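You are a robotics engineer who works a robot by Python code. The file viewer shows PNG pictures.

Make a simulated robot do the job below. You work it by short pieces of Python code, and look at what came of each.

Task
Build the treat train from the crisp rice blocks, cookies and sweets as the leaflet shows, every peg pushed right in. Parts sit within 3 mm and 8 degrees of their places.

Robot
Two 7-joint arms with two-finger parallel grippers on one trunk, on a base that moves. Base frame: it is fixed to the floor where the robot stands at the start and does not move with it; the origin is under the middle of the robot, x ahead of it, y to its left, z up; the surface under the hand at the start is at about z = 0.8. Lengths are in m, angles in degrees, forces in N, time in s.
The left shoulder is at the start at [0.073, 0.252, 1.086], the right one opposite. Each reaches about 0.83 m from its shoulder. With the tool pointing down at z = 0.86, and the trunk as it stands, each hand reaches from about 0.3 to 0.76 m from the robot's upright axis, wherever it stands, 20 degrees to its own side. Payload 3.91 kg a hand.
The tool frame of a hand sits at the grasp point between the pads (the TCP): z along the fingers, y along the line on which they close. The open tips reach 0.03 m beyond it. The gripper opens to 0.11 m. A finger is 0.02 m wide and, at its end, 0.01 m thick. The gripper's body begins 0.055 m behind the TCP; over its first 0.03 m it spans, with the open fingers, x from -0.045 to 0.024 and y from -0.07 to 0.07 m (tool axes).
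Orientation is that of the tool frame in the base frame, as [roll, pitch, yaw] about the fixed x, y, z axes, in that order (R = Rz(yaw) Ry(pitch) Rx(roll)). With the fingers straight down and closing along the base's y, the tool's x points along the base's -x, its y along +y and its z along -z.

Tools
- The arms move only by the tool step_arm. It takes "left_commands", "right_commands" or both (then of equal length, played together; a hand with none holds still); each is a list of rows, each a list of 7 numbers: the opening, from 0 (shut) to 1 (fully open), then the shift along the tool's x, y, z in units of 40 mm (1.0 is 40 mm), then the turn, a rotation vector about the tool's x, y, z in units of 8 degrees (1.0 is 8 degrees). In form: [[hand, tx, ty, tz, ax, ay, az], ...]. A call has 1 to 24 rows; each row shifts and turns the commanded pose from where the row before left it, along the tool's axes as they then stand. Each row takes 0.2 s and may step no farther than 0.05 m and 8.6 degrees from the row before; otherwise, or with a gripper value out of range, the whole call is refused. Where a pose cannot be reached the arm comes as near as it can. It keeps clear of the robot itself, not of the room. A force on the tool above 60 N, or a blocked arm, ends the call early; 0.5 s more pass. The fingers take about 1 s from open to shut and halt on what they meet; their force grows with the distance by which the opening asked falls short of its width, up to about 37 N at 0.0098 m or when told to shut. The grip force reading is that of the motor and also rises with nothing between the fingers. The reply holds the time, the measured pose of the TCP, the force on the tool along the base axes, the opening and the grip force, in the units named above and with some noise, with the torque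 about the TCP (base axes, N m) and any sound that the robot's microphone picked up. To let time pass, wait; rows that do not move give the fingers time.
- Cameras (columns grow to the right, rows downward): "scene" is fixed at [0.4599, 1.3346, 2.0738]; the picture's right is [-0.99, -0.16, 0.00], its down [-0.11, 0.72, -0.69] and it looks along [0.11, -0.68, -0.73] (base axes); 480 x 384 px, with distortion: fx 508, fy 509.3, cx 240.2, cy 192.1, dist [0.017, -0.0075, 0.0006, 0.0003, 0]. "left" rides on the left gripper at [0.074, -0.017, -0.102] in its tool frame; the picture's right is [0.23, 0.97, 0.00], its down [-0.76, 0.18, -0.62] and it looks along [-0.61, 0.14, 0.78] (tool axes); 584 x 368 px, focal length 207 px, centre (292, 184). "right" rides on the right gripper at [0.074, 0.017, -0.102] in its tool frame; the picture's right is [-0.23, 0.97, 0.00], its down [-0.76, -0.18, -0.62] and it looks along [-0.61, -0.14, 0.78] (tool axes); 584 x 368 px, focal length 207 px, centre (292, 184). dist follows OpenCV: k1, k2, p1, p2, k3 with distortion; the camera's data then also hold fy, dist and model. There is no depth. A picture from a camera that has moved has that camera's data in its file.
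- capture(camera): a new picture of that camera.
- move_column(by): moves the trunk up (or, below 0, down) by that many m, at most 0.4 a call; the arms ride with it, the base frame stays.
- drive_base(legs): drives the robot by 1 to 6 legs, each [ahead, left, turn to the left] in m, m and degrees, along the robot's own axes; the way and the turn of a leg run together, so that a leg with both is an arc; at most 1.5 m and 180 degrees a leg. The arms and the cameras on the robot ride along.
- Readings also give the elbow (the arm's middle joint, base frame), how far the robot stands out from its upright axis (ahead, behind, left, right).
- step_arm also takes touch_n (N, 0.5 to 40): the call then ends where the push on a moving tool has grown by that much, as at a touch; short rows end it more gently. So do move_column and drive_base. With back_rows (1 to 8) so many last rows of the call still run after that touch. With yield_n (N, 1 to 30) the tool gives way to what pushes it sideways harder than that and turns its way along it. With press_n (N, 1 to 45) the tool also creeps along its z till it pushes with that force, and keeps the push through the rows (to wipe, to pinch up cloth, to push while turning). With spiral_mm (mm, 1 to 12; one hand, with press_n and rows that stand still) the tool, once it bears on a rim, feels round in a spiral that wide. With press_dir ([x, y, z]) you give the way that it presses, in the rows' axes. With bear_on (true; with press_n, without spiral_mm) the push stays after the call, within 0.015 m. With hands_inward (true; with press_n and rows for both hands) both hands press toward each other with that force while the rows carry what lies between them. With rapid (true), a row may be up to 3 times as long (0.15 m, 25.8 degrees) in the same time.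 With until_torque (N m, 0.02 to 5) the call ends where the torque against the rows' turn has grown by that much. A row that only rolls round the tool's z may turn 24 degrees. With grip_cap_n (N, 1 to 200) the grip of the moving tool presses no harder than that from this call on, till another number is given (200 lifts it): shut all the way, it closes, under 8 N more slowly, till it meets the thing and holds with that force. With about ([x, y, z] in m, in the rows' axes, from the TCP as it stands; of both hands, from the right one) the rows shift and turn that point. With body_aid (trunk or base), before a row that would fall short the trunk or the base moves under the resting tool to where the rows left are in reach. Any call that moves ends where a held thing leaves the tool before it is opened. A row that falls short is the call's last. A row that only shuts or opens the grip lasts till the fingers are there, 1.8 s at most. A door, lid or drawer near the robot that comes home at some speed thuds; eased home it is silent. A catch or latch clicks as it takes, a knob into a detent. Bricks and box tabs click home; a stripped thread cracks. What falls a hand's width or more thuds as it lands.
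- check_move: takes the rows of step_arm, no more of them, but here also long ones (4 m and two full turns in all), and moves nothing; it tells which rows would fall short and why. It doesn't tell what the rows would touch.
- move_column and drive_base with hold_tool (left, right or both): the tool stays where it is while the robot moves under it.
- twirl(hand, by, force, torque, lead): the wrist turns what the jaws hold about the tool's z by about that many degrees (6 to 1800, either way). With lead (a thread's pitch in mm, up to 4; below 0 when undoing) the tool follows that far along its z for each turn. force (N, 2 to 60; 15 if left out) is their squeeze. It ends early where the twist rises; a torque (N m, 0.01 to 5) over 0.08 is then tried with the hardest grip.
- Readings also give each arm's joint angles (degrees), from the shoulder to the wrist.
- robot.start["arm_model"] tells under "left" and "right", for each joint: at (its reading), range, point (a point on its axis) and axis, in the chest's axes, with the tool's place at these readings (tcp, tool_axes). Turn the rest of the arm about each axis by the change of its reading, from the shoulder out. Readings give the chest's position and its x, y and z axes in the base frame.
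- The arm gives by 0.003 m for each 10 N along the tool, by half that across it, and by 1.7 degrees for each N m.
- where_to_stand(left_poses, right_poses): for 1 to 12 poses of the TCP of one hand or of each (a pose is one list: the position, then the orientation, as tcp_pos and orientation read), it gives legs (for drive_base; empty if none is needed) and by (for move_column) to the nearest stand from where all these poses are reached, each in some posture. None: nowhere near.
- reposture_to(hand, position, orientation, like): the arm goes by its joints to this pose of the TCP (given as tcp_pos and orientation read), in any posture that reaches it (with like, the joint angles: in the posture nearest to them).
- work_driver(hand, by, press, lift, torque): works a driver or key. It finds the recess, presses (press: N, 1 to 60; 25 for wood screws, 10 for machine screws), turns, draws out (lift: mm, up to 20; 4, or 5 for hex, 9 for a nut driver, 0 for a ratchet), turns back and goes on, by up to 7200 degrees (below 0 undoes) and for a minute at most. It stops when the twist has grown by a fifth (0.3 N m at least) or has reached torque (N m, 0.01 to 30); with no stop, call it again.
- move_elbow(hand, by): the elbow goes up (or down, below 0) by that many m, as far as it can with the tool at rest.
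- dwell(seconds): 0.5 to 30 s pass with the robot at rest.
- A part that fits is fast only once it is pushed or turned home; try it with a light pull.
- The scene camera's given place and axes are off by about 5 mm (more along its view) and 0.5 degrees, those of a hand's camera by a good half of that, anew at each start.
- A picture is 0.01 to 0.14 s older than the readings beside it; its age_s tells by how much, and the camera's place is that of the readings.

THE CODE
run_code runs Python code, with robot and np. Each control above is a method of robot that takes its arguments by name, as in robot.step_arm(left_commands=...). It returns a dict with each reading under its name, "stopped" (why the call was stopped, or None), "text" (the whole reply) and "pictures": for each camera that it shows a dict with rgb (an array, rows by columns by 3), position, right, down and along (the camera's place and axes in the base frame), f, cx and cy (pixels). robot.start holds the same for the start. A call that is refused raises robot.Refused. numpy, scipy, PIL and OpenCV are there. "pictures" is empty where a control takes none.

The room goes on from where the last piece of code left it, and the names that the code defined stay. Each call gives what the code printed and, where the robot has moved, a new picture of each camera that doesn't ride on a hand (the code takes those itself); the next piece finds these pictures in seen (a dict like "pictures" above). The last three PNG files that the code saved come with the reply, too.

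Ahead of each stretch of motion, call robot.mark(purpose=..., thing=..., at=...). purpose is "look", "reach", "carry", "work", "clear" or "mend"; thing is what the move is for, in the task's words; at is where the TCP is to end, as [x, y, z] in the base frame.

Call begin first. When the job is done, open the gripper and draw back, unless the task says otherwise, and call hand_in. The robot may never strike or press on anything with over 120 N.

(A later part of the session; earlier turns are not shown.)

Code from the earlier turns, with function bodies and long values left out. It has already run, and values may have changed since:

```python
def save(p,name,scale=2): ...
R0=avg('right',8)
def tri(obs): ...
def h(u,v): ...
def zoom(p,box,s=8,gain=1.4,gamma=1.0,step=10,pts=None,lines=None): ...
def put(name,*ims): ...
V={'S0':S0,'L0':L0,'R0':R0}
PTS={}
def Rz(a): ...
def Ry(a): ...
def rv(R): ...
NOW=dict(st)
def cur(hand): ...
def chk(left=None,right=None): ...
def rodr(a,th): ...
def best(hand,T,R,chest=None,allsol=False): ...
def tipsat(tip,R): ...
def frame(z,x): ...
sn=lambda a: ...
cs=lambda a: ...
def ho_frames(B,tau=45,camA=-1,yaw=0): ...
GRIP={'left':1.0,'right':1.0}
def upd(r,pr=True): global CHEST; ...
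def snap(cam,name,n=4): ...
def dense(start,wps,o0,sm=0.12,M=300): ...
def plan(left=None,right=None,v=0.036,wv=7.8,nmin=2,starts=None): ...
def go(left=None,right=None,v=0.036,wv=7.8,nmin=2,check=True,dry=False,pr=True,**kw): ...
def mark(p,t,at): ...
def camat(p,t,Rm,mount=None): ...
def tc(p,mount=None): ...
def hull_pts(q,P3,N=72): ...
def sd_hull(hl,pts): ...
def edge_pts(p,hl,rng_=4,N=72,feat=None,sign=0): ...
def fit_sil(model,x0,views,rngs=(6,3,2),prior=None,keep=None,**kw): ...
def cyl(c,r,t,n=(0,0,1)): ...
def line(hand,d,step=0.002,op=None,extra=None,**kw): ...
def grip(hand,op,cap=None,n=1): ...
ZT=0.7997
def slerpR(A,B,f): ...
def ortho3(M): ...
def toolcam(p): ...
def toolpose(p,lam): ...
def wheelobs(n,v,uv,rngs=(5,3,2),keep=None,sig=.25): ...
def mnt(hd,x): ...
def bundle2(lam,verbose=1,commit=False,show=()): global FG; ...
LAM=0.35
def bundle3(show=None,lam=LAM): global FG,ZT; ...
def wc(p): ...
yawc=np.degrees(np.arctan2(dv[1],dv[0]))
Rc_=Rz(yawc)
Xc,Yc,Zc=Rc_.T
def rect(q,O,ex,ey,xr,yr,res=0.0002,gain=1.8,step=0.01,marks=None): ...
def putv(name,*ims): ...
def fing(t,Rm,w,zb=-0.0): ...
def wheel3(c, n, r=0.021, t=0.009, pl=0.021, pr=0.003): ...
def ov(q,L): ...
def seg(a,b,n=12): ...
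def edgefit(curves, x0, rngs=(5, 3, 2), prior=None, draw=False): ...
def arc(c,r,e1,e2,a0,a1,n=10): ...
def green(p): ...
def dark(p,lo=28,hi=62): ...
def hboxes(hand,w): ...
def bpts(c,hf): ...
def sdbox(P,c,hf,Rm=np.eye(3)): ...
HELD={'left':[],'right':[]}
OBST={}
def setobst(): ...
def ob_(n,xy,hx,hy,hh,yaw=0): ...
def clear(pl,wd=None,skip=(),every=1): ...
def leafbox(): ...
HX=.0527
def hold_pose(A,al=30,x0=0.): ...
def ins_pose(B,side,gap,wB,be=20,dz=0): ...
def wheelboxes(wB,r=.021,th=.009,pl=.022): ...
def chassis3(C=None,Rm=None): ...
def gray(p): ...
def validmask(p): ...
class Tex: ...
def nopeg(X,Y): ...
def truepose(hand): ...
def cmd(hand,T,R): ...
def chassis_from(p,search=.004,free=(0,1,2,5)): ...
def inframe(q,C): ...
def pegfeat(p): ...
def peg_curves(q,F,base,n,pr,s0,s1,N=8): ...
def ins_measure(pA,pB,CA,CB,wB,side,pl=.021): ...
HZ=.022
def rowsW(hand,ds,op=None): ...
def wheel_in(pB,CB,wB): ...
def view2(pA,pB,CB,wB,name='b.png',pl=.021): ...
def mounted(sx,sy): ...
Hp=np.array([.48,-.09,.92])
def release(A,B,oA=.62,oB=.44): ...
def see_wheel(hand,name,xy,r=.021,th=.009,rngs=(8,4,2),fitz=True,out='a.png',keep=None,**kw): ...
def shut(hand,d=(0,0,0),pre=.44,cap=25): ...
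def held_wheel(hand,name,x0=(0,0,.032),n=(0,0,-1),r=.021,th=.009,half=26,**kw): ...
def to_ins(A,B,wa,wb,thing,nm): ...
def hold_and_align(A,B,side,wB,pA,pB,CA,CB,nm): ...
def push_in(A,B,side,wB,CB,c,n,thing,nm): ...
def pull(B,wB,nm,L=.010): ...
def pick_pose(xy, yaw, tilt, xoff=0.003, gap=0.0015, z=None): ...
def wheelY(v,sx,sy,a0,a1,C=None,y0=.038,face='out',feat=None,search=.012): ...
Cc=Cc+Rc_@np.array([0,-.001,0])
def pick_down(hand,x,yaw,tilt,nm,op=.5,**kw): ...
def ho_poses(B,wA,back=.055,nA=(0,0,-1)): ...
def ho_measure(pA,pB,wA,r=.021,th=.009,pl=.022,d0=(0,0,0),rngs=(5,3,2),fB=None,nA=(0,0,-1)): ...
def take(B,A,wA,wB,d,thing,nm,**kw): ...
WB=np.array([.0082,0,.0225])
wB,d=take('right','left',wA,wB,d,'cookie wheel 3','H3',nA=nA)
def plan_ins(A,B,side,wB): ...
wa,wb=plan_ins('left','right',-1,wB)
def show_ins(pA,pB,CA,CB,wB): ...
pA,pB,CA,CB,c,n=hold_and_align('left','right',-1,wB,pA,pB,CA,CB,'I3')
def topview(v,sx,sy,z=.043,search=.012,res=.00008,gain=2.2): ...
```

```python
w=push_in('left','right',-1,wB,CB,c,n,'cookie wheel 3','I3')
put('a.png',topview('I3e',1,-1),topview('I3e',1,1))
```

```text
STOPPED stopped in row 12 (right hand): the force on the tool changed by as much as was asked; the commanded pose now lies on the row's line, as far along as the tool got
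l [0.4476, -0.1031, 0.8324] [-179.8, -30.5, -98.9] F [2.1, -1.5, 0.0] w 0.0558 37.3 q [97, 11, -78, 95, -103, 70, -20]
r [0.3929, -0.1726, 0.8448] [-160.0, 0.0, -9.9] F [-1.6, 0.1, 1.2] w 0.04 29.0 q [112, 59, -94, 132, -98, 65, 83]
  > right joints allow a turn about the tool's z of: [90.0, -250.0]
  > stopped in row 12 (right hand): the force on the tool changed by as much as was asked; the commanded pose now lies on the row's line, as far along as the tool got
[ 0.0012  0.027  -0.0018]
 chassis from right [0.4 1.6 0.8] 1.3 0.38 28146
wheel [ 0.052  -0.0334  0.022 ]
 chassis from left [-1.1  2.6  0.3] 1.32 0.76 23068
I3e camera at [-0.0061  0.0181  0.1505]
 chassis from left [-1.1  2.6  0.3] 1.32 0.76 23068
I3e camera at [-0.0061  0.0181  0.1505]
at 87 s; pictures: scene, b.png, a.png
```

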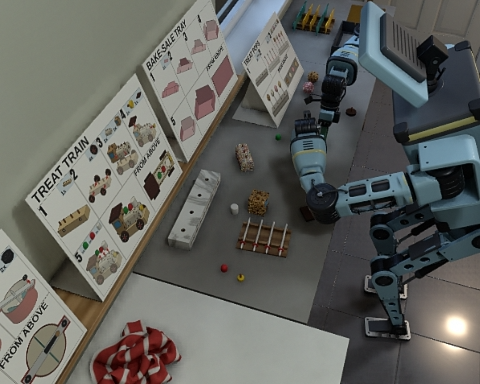

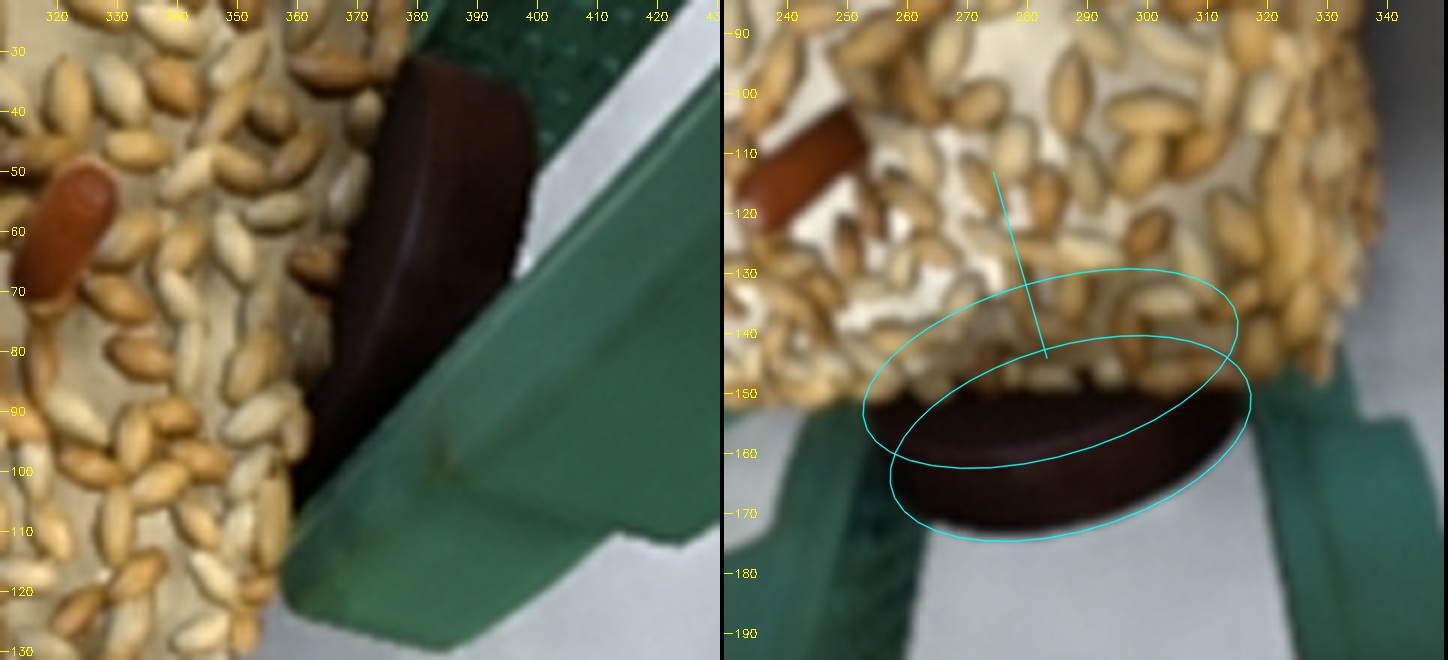

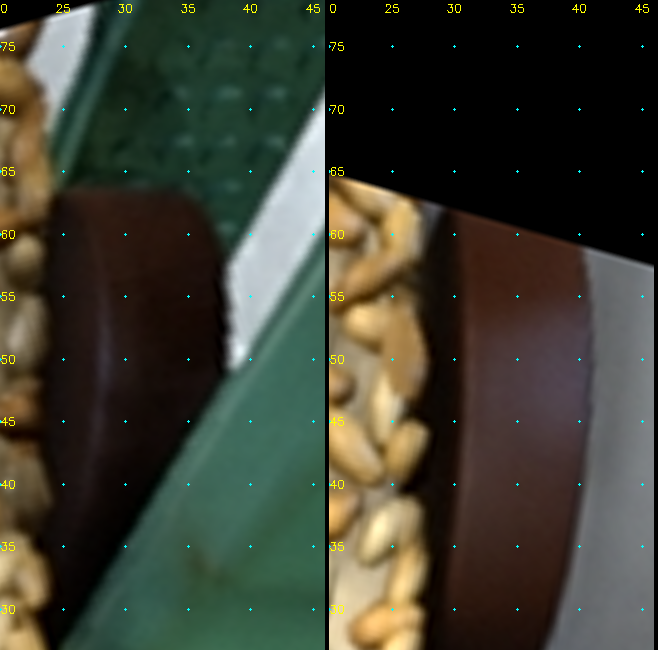

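```python
for n,a,b in (('pink',(182,300),(243,503)),('spr',(103,222),(132,445)),('plain',(27,228),(47,468)),('choc',(107,303),(170,521))):
    X=tri([(wc(R0),*h(*a)),(wc(V['R1']),*h(*b))]); print(n,X); ob_(n,X[0],.022,.022,.045)
mounted(1,-1)
for yaw,tilt in((150,22),(150,28),(130,22),(165,25)):
    g,RP=pick_pose(PTS['w4'],yaw,tilt); print(yaw,tilt,best('right',g,RP))
def ho_poses(B,wA,back=.055,nA=(0,0,-1),camA=-1):
    RA,RB=ho_frames(B,camA=camA); th=np.degrees(np.arctan2(-nA[0],-nA[2])); RA=RA@Ry(-th)
    assert np.linalg.norm(RA@np.array(nA)-RB[:,0])<.03,(RA@np.array(nA),RB[:,0])
    return (Hp-RA@wA,RA),(Hp-RB@(WB+[0,0,back]),RB)
g,RP=pick_pose(PTS['w4'],150,24)
(tA,RA),(tB,RB)=ho_poses('left',np.array([0,0,.028]),nA=(-sn(24),0,-cs(24)),camA=1); print(best('right',tA,RA))
tl,Rl=cur('left'); tr,Rr=cur('right'); HELD['right']=[]
wr_=[(tr-Rr[:,2]*.06,Rr,.44),(g+[.02,.04,.075],slerpR(Rr,RP,.85),.54),(g+[0,0,.045],RP,.54)]
wl_=[(tl-Rl[:,2]*.055,Rl,.62),(tB,RB,.58)]
GRIP['left']=.62;GRIP['right']=.44
pl=go(left=wl_,right=wr_,dry=True); clear(pl)
print(chk(right=[w[:2] for w in wr_]+[(g,RP),(g+[.01,.01,.07],RP),(tA,RA)]))
GRIP['left']=0;GRIP['right']=0
```

```text
pink (array([ 0.4707, -0.5047,  0.8198]), [1.4, 1.4])
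spr (array([ 0.3831, -0.5052,  0.8226]), [0.1, 0.1])
plain (array([ 0.3684, -0.5731,  0.8296]), [2.3, 2.3])
choc (array([ 0.4556, -0.5843,  0.8217]), [0.0, 0.0])
150 22 (17, [93, 89, -78, 127, -79, 87, 66], [0.11, -0.58, 1.08])
150 28 (22, [95, 87, -81, 122, -74, 90, 63], [0.12, -0.58, 1.07])
130 22 (17, [88, 94, -75, 127, -76, 78, 80], [0.08, -0.59, 1.09])
165 25 (19, [101, 84, -85, 125, -80, 93, 55], [0.13, -0.58, 1.07])
(36, [113, 40, -83, 89, -48, 79, 34], [0.34, -0.44, 1.05])
10 rows: every row is in reach
{'hands': (21, 0), 'l-table': (8, 0), 'l-chassis': (4, 0), 'l-cpegs': (24, 0), 'l-m-11': (1, 0), 'r-table': (17, 0), 'r-chassis': (2, 0), 'r-m1-1': (3, 0)}
every row is in reach
at 87 s; pictures: scene
```

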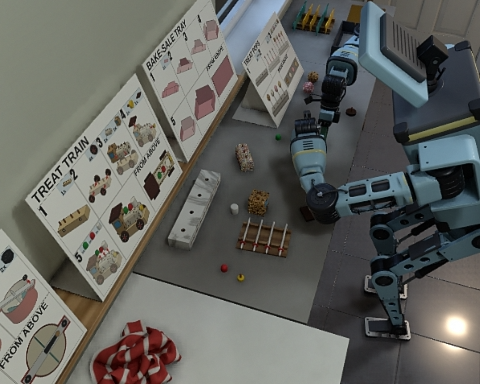

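```python
mark('clear','cookie wheel 3',wr_[0][0])
release('left','right')
p=snap('left','I3g')
g,RP=pick_pose(PTS['w4'],175,27); print(best('right',g,RP))
tl,Rl=cur('left'); tr,Rr=cur('right')
wr_=[(tr-Rr[:,2]*.06,Rr,.44),(g+[.02,.04,.075],slerpR(Rr,RP,.85),.54),(g+[0,0,.045],RP,.54)]
wl_=[(tl-Rl[:,2]*.055+.002*Xc,Rl,.62),(tB,RB,.58)]
mark('reach','cookie wheel 4',g)
go(left=wl_,right=wr_,v=.032)
x=see_wheel('right','R22',PTS['w4'])
p=snap('left','L24',8)
put('b.png',topview('I3g',1,-1),topview('L24',1,-1),topview('L24',1,1),topview('L24',-1,1))
```

```text
l [0.4473, -0.1033, 0.832] [-179.8, -30.1, -99.1] F [0.1, 0.6, -0.2] w 0.0683 0.1 q [97, 11, -78, 95, -103, 70, -20]
r [0.3947, -0.1719, 0.8465] [-160.0, 0.0, -10.5] F [0.1, 0.0, 0.7] w 0.0483 0.0 q [112, 59, -94, 132, -98, 65, 84]
  > left joints allow a turn about the tool's z of: [150.0, -220.0]
  > right joints allow a turn about the tool's z of: [90.0, -250.0]
(18, [107, 81, -92, 124, -80, 97, 48], [0.15, -0.58, 1.07])
l [0.4791, -0.0296, 0.97] [180.0, -45.3, -89.9] F [0.5, 0.2, -0.5] w 0.0642 0.2 q [100, 26, -62, 106, -91, 69, -17]
r [0.2997, -0.3824, 0.8776] [179.7, 26.8, -5.0] F [0.4, 0.1, 0.8] w 0.0599 0.0 q [114, 82, -92, 126, -75, 102, 50]
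  > left joints allow a turn about the tool's z of: [150.0, -190.0]
  > right joints allow a turn about the tool's z of: [120.0, -220.0]
 seen [ 0.287  -0.3816  0.8002] 0.1 in tool [0.0232 0.     0.0749] n 72
 chassis from left [-0.6  2.7 -0.5] 1.17 0.79 23070
I3g camera at [-0.0053  0.0182  0.1509]
 chassis from left [0.6 1.9 0.9] 1.19 0.79 29428
L24 camera at [-0.119   0.0357  0.2859]
 chassis from left [0.6 1.9 0.9] 1.19 0.79 29428
L24 camera at [-0.119   0.0357  0.2859]
 chassis from left [0.6 1.9 0.9] 1.19 0.79 29428
L24 camera at [-0.119   0.0357  0.2859]
at 91 s; pictures: scene, a.png, b.png
```

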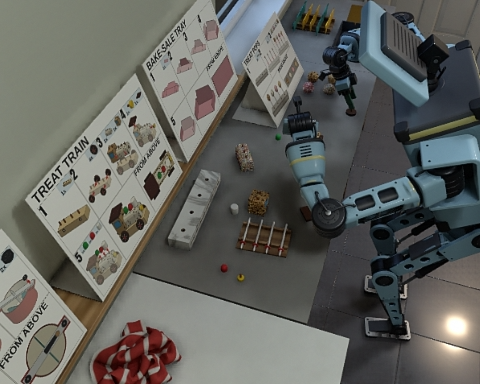

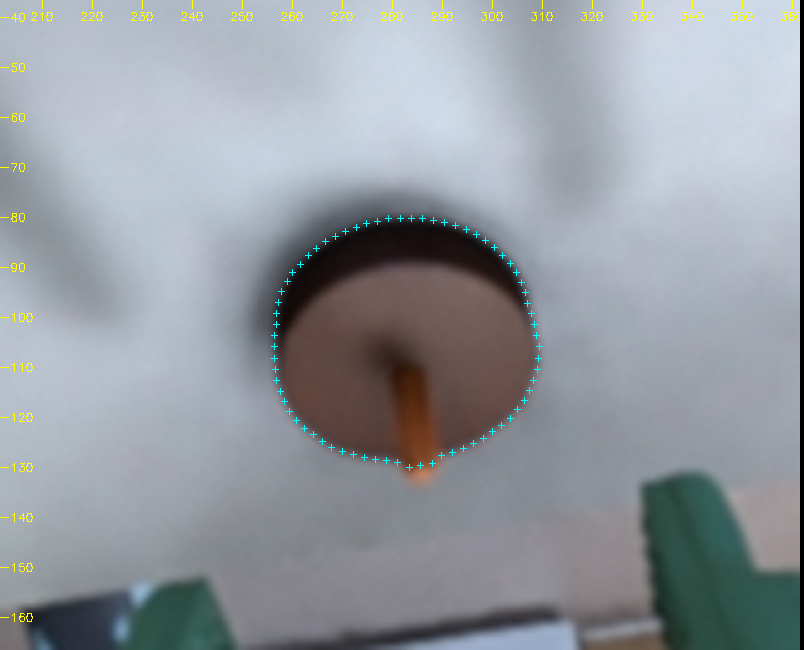

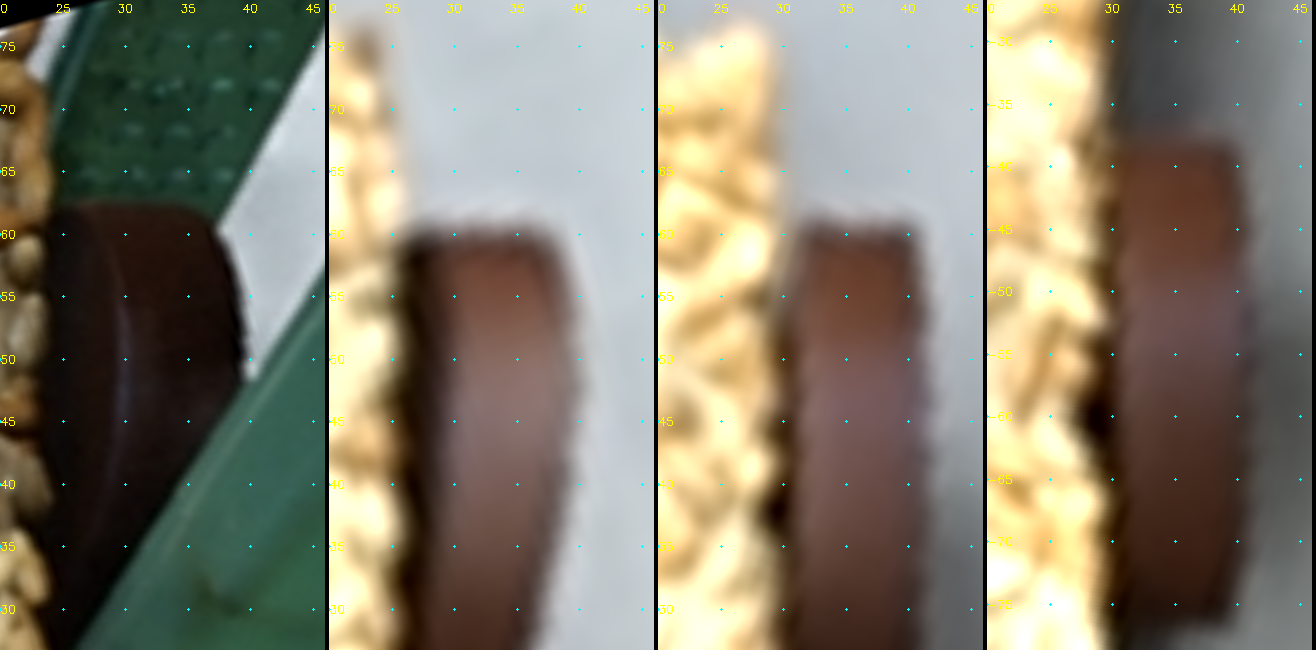

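```python
C_=chassis_from(V['L24']); 
def setchassis(C):
    global Cc,Rc_,Xc,Yc,Zc,yawc
    Cc=np.array([C[0][0],C[0][1],ZT]); yawc=np.degrees(np.arctan2(C[1][1,0],C[1][0,0])); Rc_=Rz(yawc); Xc,Yc,Zc=Rc_.T; setobst()
    for k in list(OBST):
        if k in('m11','m1-1','m-11','m-1-1'): mounted(*{'m11':(1,1),'m1-1':(1,-1),'m-11':(-1,1),'m-1-1':(-1,-1)}[k])
def mounted(sx,sy): OBST['m%d%d'%(sx,sy)]=(Cc+sx*HX*Xc+sy*.034*Yc+HZ*Zc,np.array([.021,.006,.021]),Rc_@Ry(30*sx))
setchassis(C_)
x,dd,R1=pick_down('right',x,175,27,'R23')
assert np.abs(dd).max()<.006
shut('right',dd); assert NOW['right_gripper_width']>.037
t1,R1=truepose('right'); nA=R1.T@np.array([0,0,1.])
wA=held_wheel('right','R24',x0=R1.T@(x-t1),n=nA); print(nA,wA)
del OBST['w4'],OBST['w4p']
(tA,RA),(tB,RB)=ho_poses('left',wA,nA=nA,camA=1)
tr,Rr=cur('right'); HELD['right']=[(wA,np.array([.019,.017,.008]))]
wr_=[(tr+[.01,.01,.07],Rr),(tA+[-.01,-.06,.0],slerpR(Rr,RA,.9)),cmd('right',tA,RA)]
pl=go(right=wr_,dry=True); clear(pl)
```

```text
chassis from left [0.6 1.9 0.9] 1.19 0.79 29428
l [0.4791, -0.0296, 0.9701] [180.0, -45.3, -89.9] F [0.3, 1.4, 0.4] w 0.0642 0.1 q [100, 26, -62, 106, -91, 69, -17]
r [0.2973, -0.38, 0.8353] [-179.8, 27.1, -4.8] F [-0.1, -0.8, -0.7] w 0.055 0.0 q [109, 82, -94, 125, -80, 96, 48]
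  > right joints allow a turn about the tool's z of: [120.0, -220.0]
 seen [ 0.2889 -0.3819  0.8001] 0.2 in tool [0.0087 0.002  0.0354] n 72
left to go [ 0.0018 -0.0021 -0.0034]
l [0.4792, -0.0295, 0.9701] [180.0, -45.3, -89.9] F [-1.0, -0.8, -0.1] w 0.0642 0.0 q [100, 26, -62, 106, -91, 69, -17]
r [0.2986, -0.3832, 0.8331] [-179.8, 27.1, -4.8] F [-0.5, 0.4, 0.2] w 0.04 21.5 q [108, 82, -94, 124, -80, 96, 48]
  > right joints allow a turn about the tool's z of: [120.0, -220.0]
 held [ 0.0058 -0.      0.0321] 0.1 46
[-0.4559 -0.0025 -0.89  ] [ 0.0038 -0.      0.0281]
13 rows: every row is in reach
{'hands': (22, 12), 'r-table': (5, 0), 'r-leaf': (24, 10)}
at 94 s; pictures: scene, a.png
```

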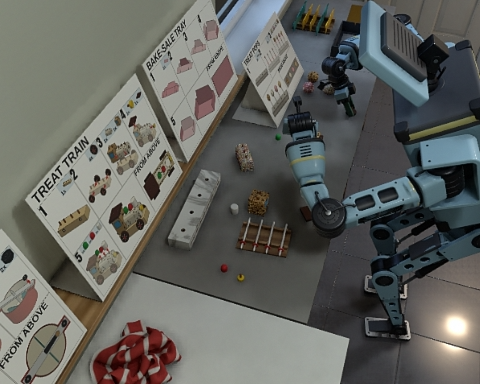

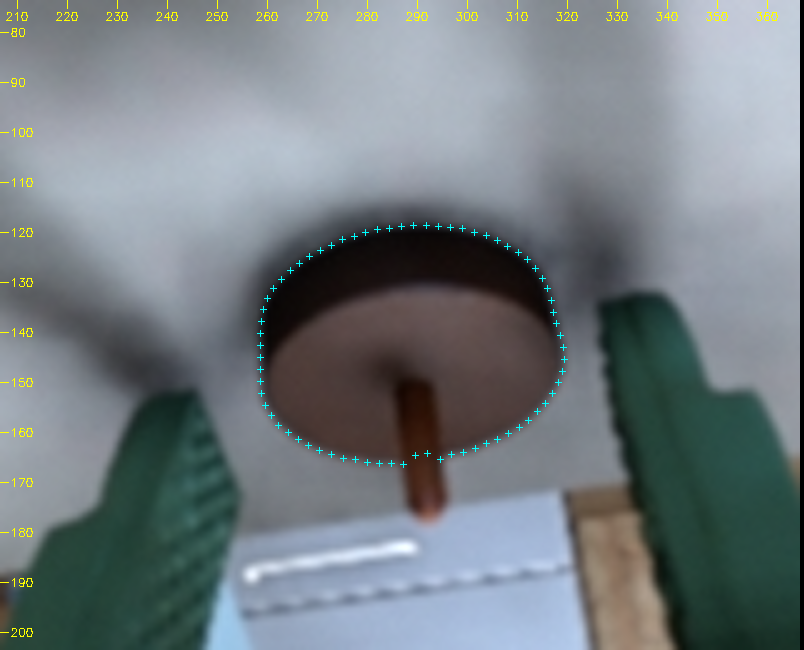

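```python
wr_=[(tr+[.01,.01,.07],Rr),(tA+[-.035,-.06,.01],slerpR(Rr,RA,.85)),cmd('right',tA,RA)]
pl=go(right=wr_,dry=True); clear(pl)
mark('carry','cookie wheel 4',tA)
go(right=wr_)
wA=held_wheel('right','R25',x0=wA-nA*.0045,n=nA)
wB,d=ho_measure(V['R25'],snap('left','L25'),wA,nA=nA)
```

```text
13 rows: every row is in reach
{'hands': (22, 12), 'r-table': (4, 0)}
l [0.4791, -0.0297, 0.9702] [180.0, -45.3, -89.9] F [-0.4, -0.4, 0.2] w 0.0642 0.0 q [100, 26, -62, 106, -91, 69, -16]
r [0.4908, -0.109, 0.9377] [-131.6, 18.8, 19.9] F [0.1, 0.0, 0.2] w 0.04 21.7 q [112, 39, -83, 87, -46, 82, 33]
  > right joints allow a turn about the tool's z of: [170.0, -220.0]
 held [ 0.006  -0.0001  0.0313] 0.23 37
d [-0.0006  0.0012  0.0001] sd [0.0003 0.0004 0.0004] 0.38 wheel in B [ 0.006  -0.0013  0.0801] axis [1.     0.0004 0.0027]
at 97 s; pictures: scene, a.png
```

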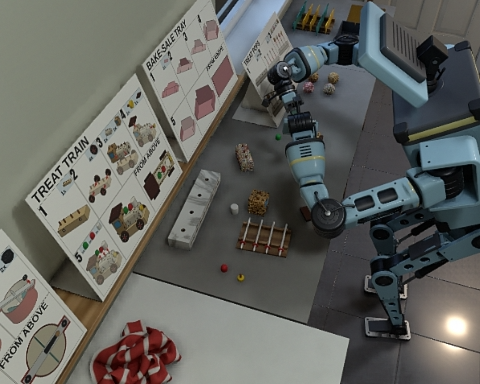

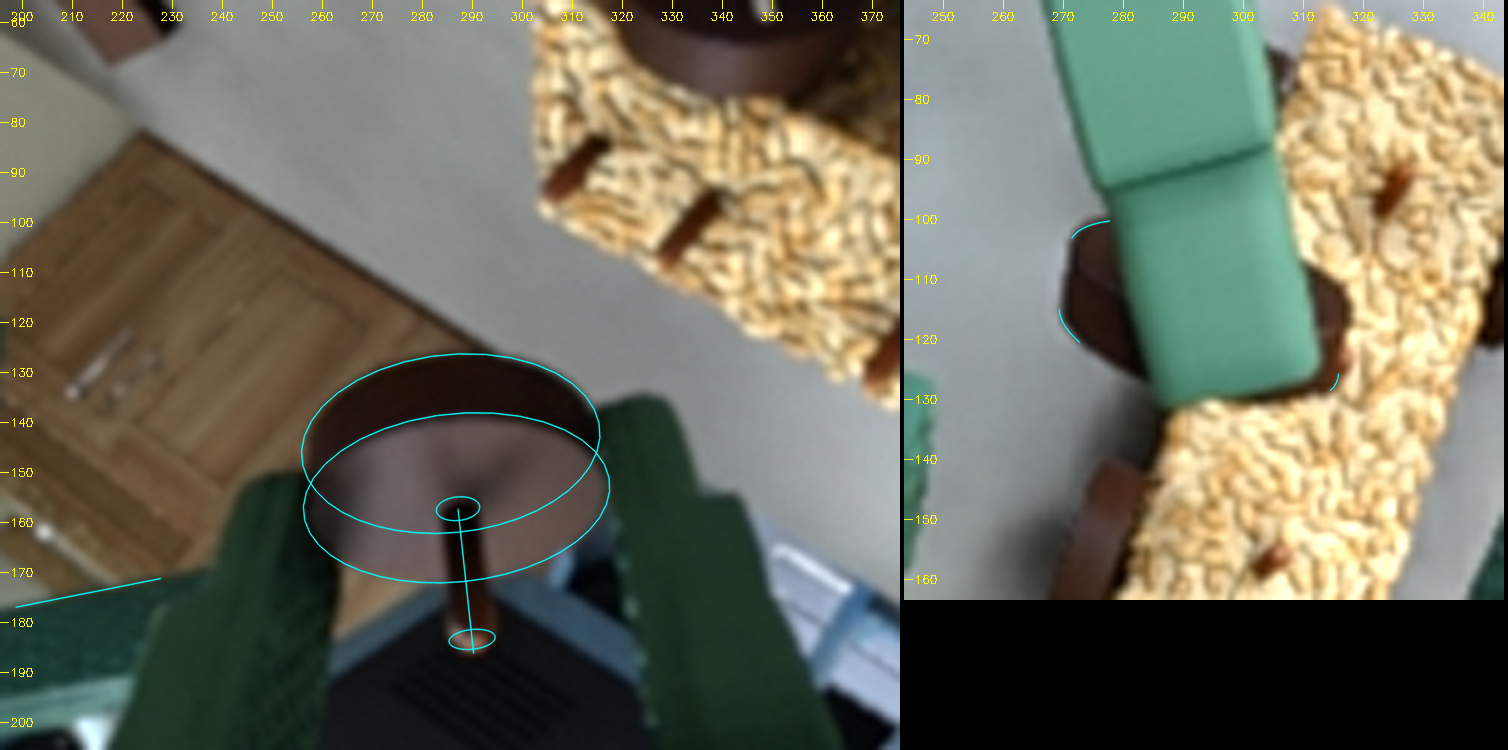

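```python
wB,d=take('left','right',wA,wB,d,'cookie wheel 4','H4',nA=nA)
wa,wb=plan_ins('right','left',-1,wB)
```

```text
l [0.4816, -0.0688, 0.9283] [180.0, -45.3, -90.0] F [-0.2, -0.8, 0.0] w 0.055 0.0 q [97, 20, -66, 102, -97, 65, -17]
r [0.4908, -0.1092, 0.9377] [-131.6, 18.8, 19.9] F [-0.5, 0.2, 0.1] w 0.04 22.0 q [112, 39, -83, 87, -46, 82, 33]
  > left joints allow a turn about the tool's z of: [150.0, -190.0]
d [-0.0005  0.001  -0.0009] sd [0.0003 0.0003 0.0003] 0.23 wheel in B [0.0085 0.0001 0.0219] axis [1.     0.     0.0024]
l [0.4812, -0.068, 0.9293] [180.0, -45.3, -90.0] F [0.0, 0.1, 0.3] w 0.0404 28.7 q [97, 20, -66, 102, -97, 66, -17]
r [0.4908, -0.1092, 0.9376] [-131.6, 18.8, 19.9] F [-1.2, 0.2, 0.0] w 0.04 21.4 q [112, 39, -83, 87, -46, 82, 33]
  > left joints allow a turn about the tool's z of: [150.0, -190.0]
d [-0.0007  0.001  -0.0019] sd [0.0004 0.0003 0.0003] 0.63 wheel in B [0.0079 0.     0.0221] axis [1.     0.0003 0.0022]
14 rows: every row is in reach
{'hands': (24, 0), 'l-table': (5, 13), 'l-chassis': (8, 13), 'l-cpegs': (24, 5), 'r-chassis': (12, 13), 'r-m11': (3, 12), 'r-m1-1': (6, 12)}
every row is in reach
at 100 s; pictures: scene, a.png
```

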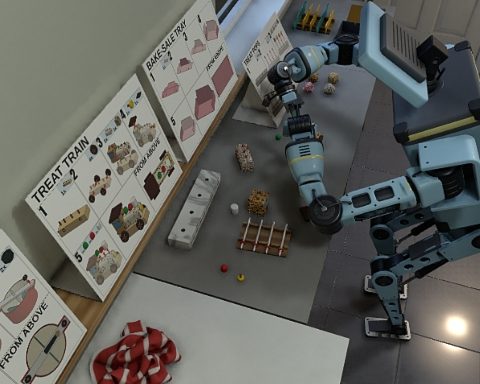

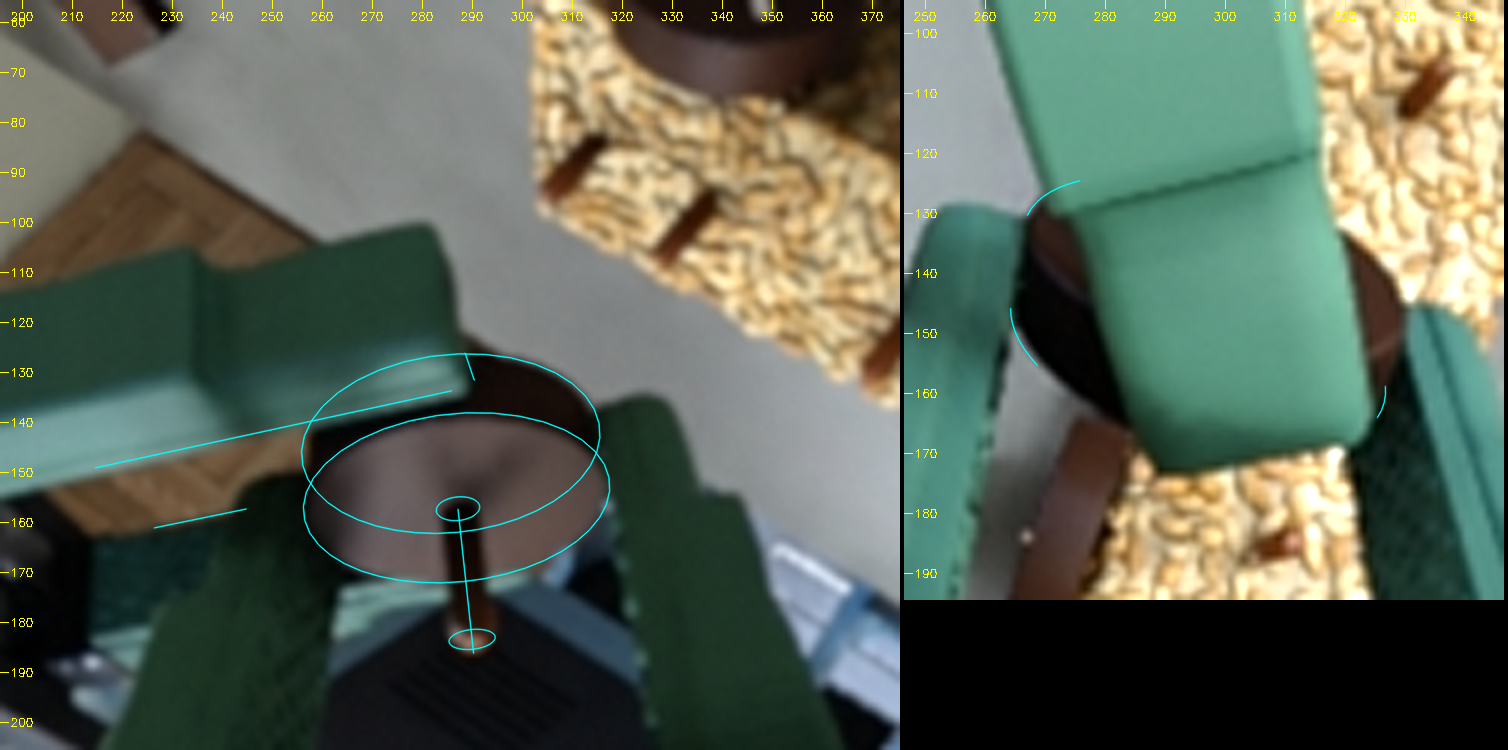

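```python
tH,RH=hold_pose('right')
wa[1]=(tH-RH[:,2]*.085+[0,-.005,.008],wa[1][1],.68); wa[2]=cmd('right',tH-RH[:,2]*.045-.002*Xc,RH)+(.68,)
GRIP['right']=.52; pl=go(right=wa,left=wb,dry=True); clear(pl); GRIP['right']=0
pA,pB,CA,CB=to_ins('right','left',wa,wb,'cookie wheel 4','I4')
print(wheel_in(pB,CB,wB)); show_ins(pA,pB,CA,CB,wB)
```

```text
14 rows: every row is in reach
{'hands': (24, 0), 'l-table': (5, 13), 'l-chassis': (8, 13), 'l-cpegs': (24, 5), 'r-chassis': (15, 13), 'r-m11': (8, 12), 'r-m1-1': (10, 13)}
l [0.4812, -0.068, 0.9293] [-179.9, -45.3, -90.0] F [-0.4, 0.4, 0.1] w 0.0404 28.5 q [97, 20, -66, 102, -97, 66, -17]
r [0.4908, -0.1092, 0.9377] [-131.6, 18.8, 19.9] F [0.4, -0.5, -0.3] w 0.057 0.0 q [112, 39, -83, 87, -46, 82, 33]
  > right joints allow a turn about the tool's z of: [170.0, -220.0]
l [0.3829, -0.0522, 0.8475] [160.1, -0.1, -9.3] F [-0.5, 0.6, 0.5] w 0.0404 28.8 q [94, 15, -74, 113, -109, 87, 82]
r [0.438, -0.1552, 0.8722] [-179.9, -30.2, 81.0] F [-0.3, 0.1, -1.1] w 0.0751 0.2 q [104, 58, -81, 124, -91, 62, -18]
  > left joints allow a turn about the tool's z of: [260.0, -100.0]
  > right joints allow a turn about the tool's z of: [190.0, -150.0]
 chassis from right [-1.5  0.6 -1.3] 0.02 0.63 29076
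 chassis from left [-0.6  0.8  1.1] 0.12 0.57 23228
[-0.05   -0.0636  0.025 ]
at 103 s; pictures: scene, a.png
```

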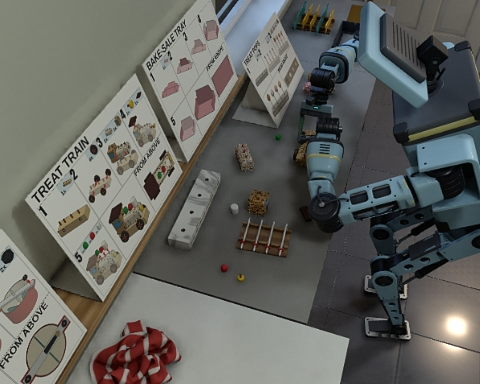

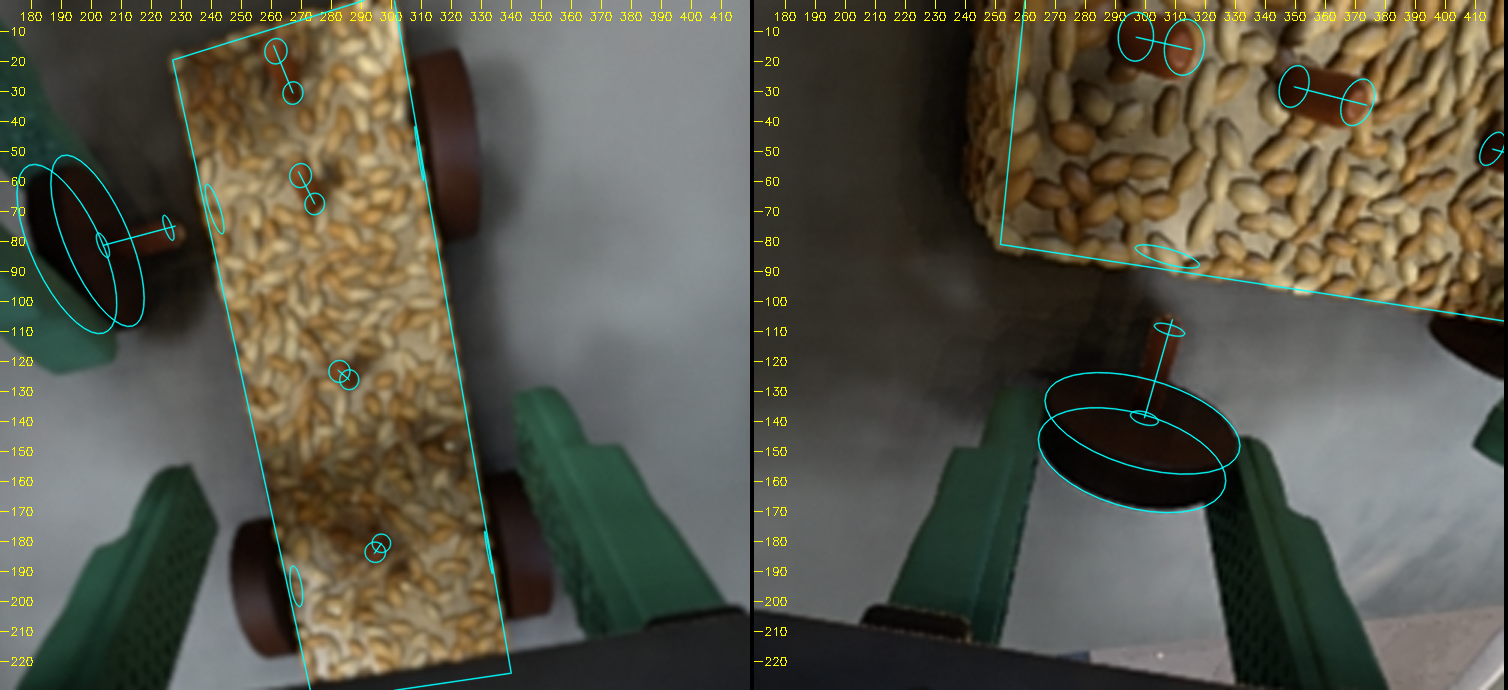

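```python
pA,pB,CA,CB,c,n=hold_and_align('right','left',-1,wB,pA,pB,CA,CB,'I4')
```

```text
x [ 0.001  -0.0017 -0.0018 -0.0038  0.0038] sd [0.0004 0.0006 0.0205 0.0243 0.0002] 0.5 centre [-0.049  -0.0636  0.0233] axis [ 0.0035  1.     -0.0023] tip [-0.0489 -0.0381  0.0232]
l [0.3907, -0.0463, 0.8465] [160.0, -0.1, -9.3] F [-0.7, 0.0, 0.6] w 0.0404 28.6 q [94, 16, -74, 112, -108, 87, 80]
r [0.4395, -0.1319, 0.838] [-180.0, -29.8, 80.6] F [-0.6, 0.0, 0.1] w 0.0681 0.0 q [101, 53, -84, 122, -98, 59, -14]
  > left joints allow a turn about the tool's z of: [250.0, -100.0]
  > right joints allow a turn about the tool's z of: [190.0, -150.0]
l [0.3906, -0.0464, 0.8466] [160.0, -0.1, -9.3] F [-0.4, -0.4, 0.0] w 0.0404 28.6 q [94, 16, -74, 112, -108, 87, 80]
r [0.4398, -0.1319, 0.8382] [179.9, -29.8, 80.7] F [-0.3, -0.6, 0.0] w 0.0554 37.0 q [101, 53, -84, 122, -98, 59, -14]
  > right joints allow a turn about the tool's z of: [190.0, -150.0]
 chassis from right [-1.8 -1.8 -0.1] -0.41 0.66 21288
 chassis from left [-1.  -2.2  0.7] -0.4 0.55 24881
x [ 0.0006 -0.002  -0.0087 -0.0017  0.0035] sd [0.0006 0.0005 0.0401 0.0205 0.0002] 0.37 centre [-0.0551 -0.0552  0.0221] axis [-0.0123  0.9999 -0.0004] tip [-0.0554 -0.0297  0.0221]
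at 106 s; pictures: scene, b.png
```

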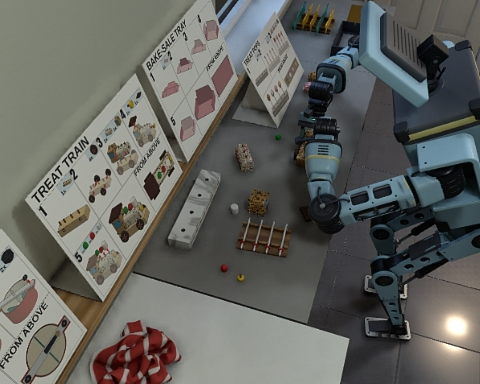

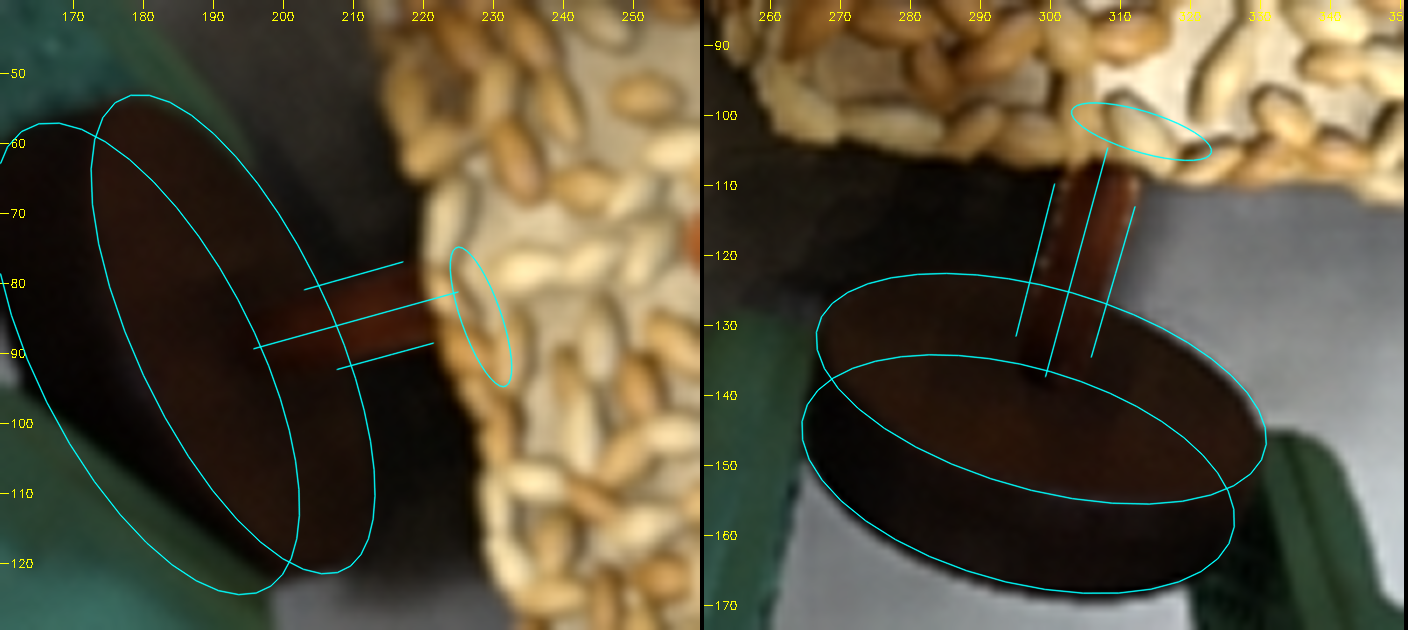

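```python
nin=CB[1][:,1]; t0=cur('left')[0]; L=abs(c[1])-.0333; mark('work','cookie wheel 4',t0+nin*L)
ds=[CB[1]@np.array([.0024,0,-.0004]),nin*.001]+[nin*(L+.007)/10]*10
r=upd(robot.step_arm(left_commands=rowsW('left',ds),touch_n=10)); print((cur('left')[0]-t0)@Rc_)
pA=snap('right','I4e');pB=snap('left','I4f'); CB=chassis_from(pB,search=.008); print('wheel',wheel_in(pB,CB,wB)); view2(pA,pB,CB,wB)
put('a.png',topview('I4e',-1,-1),topview('I4e',-1,1))
```

```text
l [0.4161, -0.0537, 0.8448] [160.2, 0.3, -9.8] F [-7.7, 2.5, -0.8] w 0.0404 28.8 q [94, 14, -73, 106, -107, 86, 76]
r [0.443, -0.1342, 0.8372] [179.6, -29.8, 80.1] F [7.6, -2.6, -0.6] w 0.0554 36.6 q [101, 53, -84, 122, -98, 59, -14]
  > left joints allow a turn about the tool's z of: [250.0, -110.0]
[ 0.0032  0.0263 -0.0018]
 chassis from left [-0.2  1.4  0. ] -1.24 0.57 25679
wheel [-0.0528 -0.0333  0.0229]
 chassis from right [ 0.1  2.3 -0.6] -1.27 0.62 20935
I4e camera at [-0.0002  0.0193  0.1597]
 chassis from right [ 0.1  2.3 -0.6] -1.27 0.62 20935
I4e camera at [-0.0002  0.0193  0.1597]
at 109 s; pictures: scene, b.png, a.png
```

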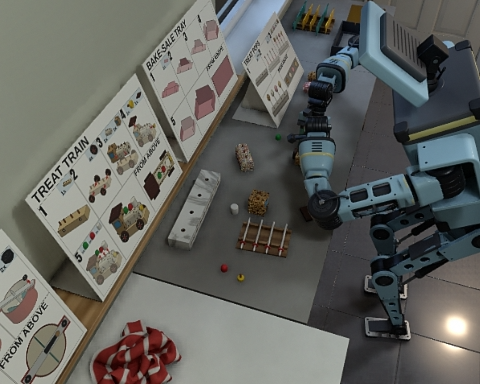

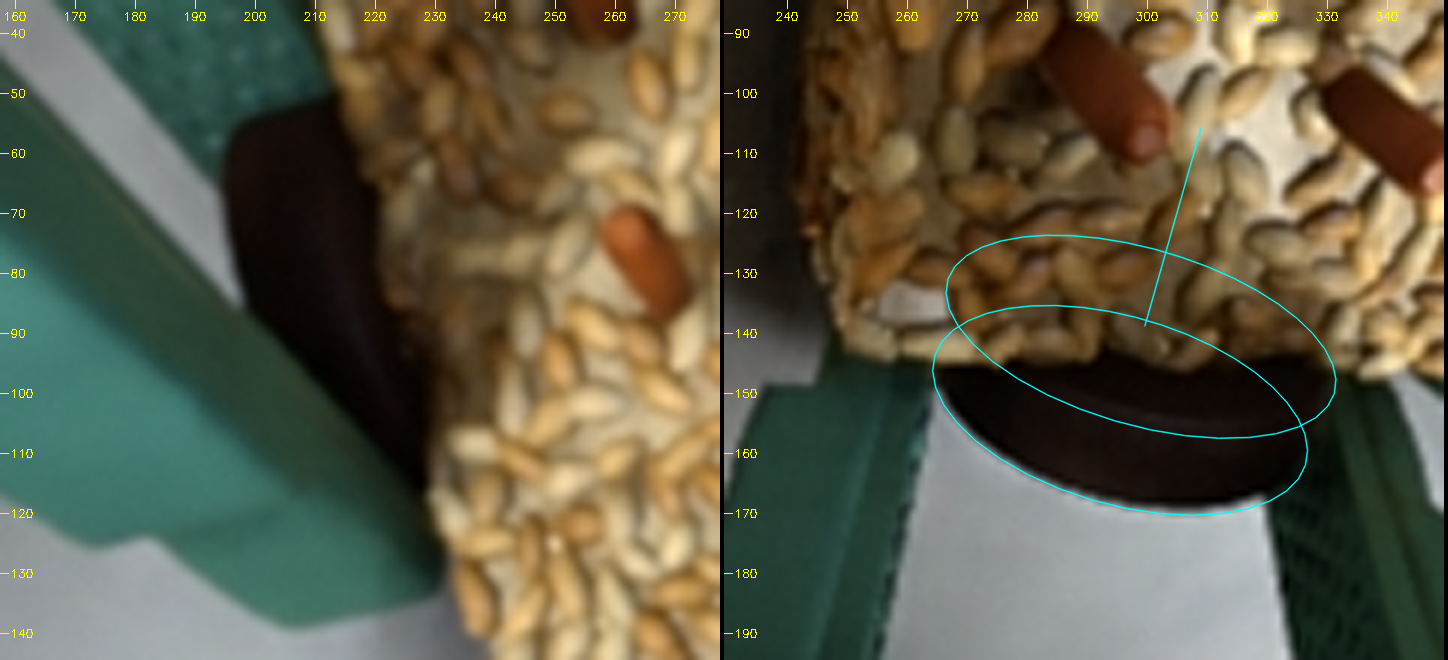

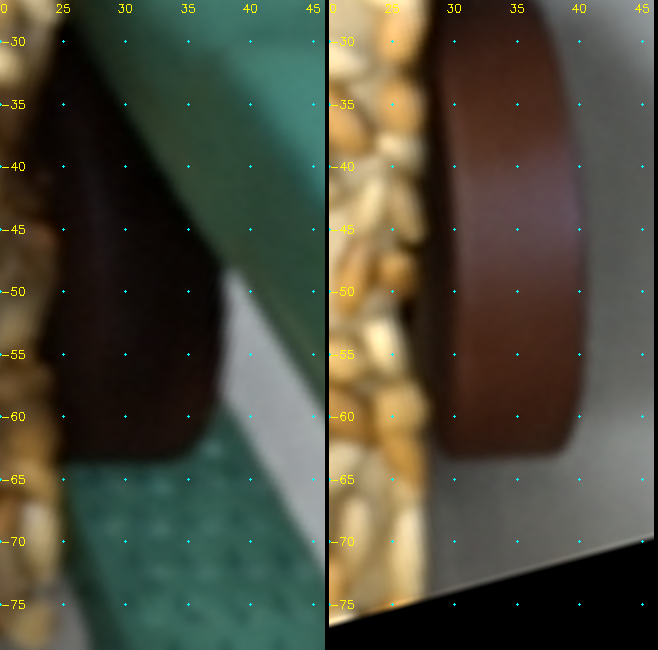

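```python
mark('clear','cookie wheel 4',cur('left')[0]+[0,.02,.06])
release('right','left',oA=.88); HELD['left']=[]
pA=snap('right','I4g'); CA=chassis_from(pA); setchassis(CA); mounted(-1,-1)
def squeeze_pose(A,sx,al=30):
    sg=1 if A=='left' else -1
    R=frame(sg*Xc*sn(al)-Zc*cs(al),sg*Xc); return Cc+sx*HX*Xc+.0215*Zc-R[:,2]*.019,R
tS,RS=squeeze_pose('right',1); tl,Rl=cur('left')
wl_=[(tl-Rl[:,2]*.07,Rl,.44)]; wr_=[cmd('right',tS,RS)+(.88,)]
pl=go(left=wl_,right=wr_,v=.02,dry=True); clear(pl)
mark('work','front wheels',tS)
go(left=wl_,right=wr_,v=.02)
grip('right',0,cap=200); r=upd(robot.step_arm(right_commands=[[0]*7]*3))
p=snap('right','Q1'); save(p,'a.png')
put('b.png',topview('I4g',1,1),topview('I4g',1,-1),topview('Q1',1,1),topview('Q1',1,-1))
```

```text
l [0.4183, -0.0542, 0.8467] [160.0, 0.1, -9.5] F [-0.2, -0.5, 0.8] w 0.0483 0.7 q [95, 14, -73, 105, -107, 86, 76]
r [0.4396, -0.1331, 0.8371] [179.9, -29.8, 80.7] F [-0.1, -0.2, -0.5] w 0.0966 0.1 q [101, 53, -84, 122, -98, 59, -14]
  > left joints allow a turn about the tool's z of: [250.0, -110.0]
  > right joints allow a turn about the tool's z of: [190.0, -150.0]
 chassis from right [-0.4  2.3 -1. ] -1.98 0.65 22061
6 rows: every row is in reach
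{'hands': (11, 0), 'l-table': (12, 0), 'l-chassis': (3, 0), 'l-m-1-1': (-1, 1), 'r-table': (5, 0), 'r-chassis': (17, 0), 'r-m11': (5, 1), 'r-m-11': (18, 0), 'r-m1-1': (9, 5), 'r-m-1-1': (24, 0)}
l [0.4247, -0.0292, 0.9139] [160.1, 0.2, -9.3] F [-0.7, -1.0, 0.4] w 0.0483 0.1 q [100, 17, -67, 109, -100, 92, 77]
r [0.4362, -0.1804, 0.8381] [179.8, -30.1, 79.3] F [0.4, 0.2, 0.2] w 0.0966 0.1 q [100, 62, -82, 124, -94, 58, -21]
  > left joints allow a turn about the tool's z of: [250.0, -100.0]
  > right joints allow a turn about the tool's z of: [190.0, -150.0]
l [0.4247, -0.0292, 0.9136] [160.1, 0.2, -9.3] F [0.4, -0.1, -0.4] w 0.0483 0.0 q [100, 16, -67, 109, -100, 92, 77]
r [0.4362, -0.1802, 0.8381] [-179.9, -30.1, 79.2] F [-0.9, 0.3, -0.6] w 0.0768 36.9 q [100, 62, -82, 123, -94, 58, -21]
  > right joints allow a turn about the tool's z of: [190.0, -150.0]
l [0.4247, -0.0292, 0.9136] [160.1, 0.2, -9.3] F [1.1, -0.3, -0.3] w 0.0483 0.1 q [100, 16, -67, 109, -100, 92, 77]
r [0.4362, -0.1802, 0.8381] [-179.9, -30.1, 79.2] F [0.0, 0.0, -0.3] w 0.0768 36.8 q [100, 62, -82, 123, -94, 58, -21]
  > right joints allow a turn about the tool's z of: [190.0, -150.0]
 chassis from right [-0. -0. -1.] 0.0 0.65 22063
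I4g camera at [-0.001   0.0159  0.16  ]
 chassis from right [-0. -0. -1.] 0.0 0.65 22063
I4g camera at [-0.001   0.0159  0.16  ]
 chassis from right [-1.9  1.4 -0.3] 0.24 0.69 23049
Q1 camera at [0.0497 0.0205 0.1605]
 chassis from right [-1.9  1.4 -0.3] 0.24 0.69 23049
Q1 camera at [0.0497 0.0205 0.1605]
at 119 s; pictures: scene, a.png, b.png
```

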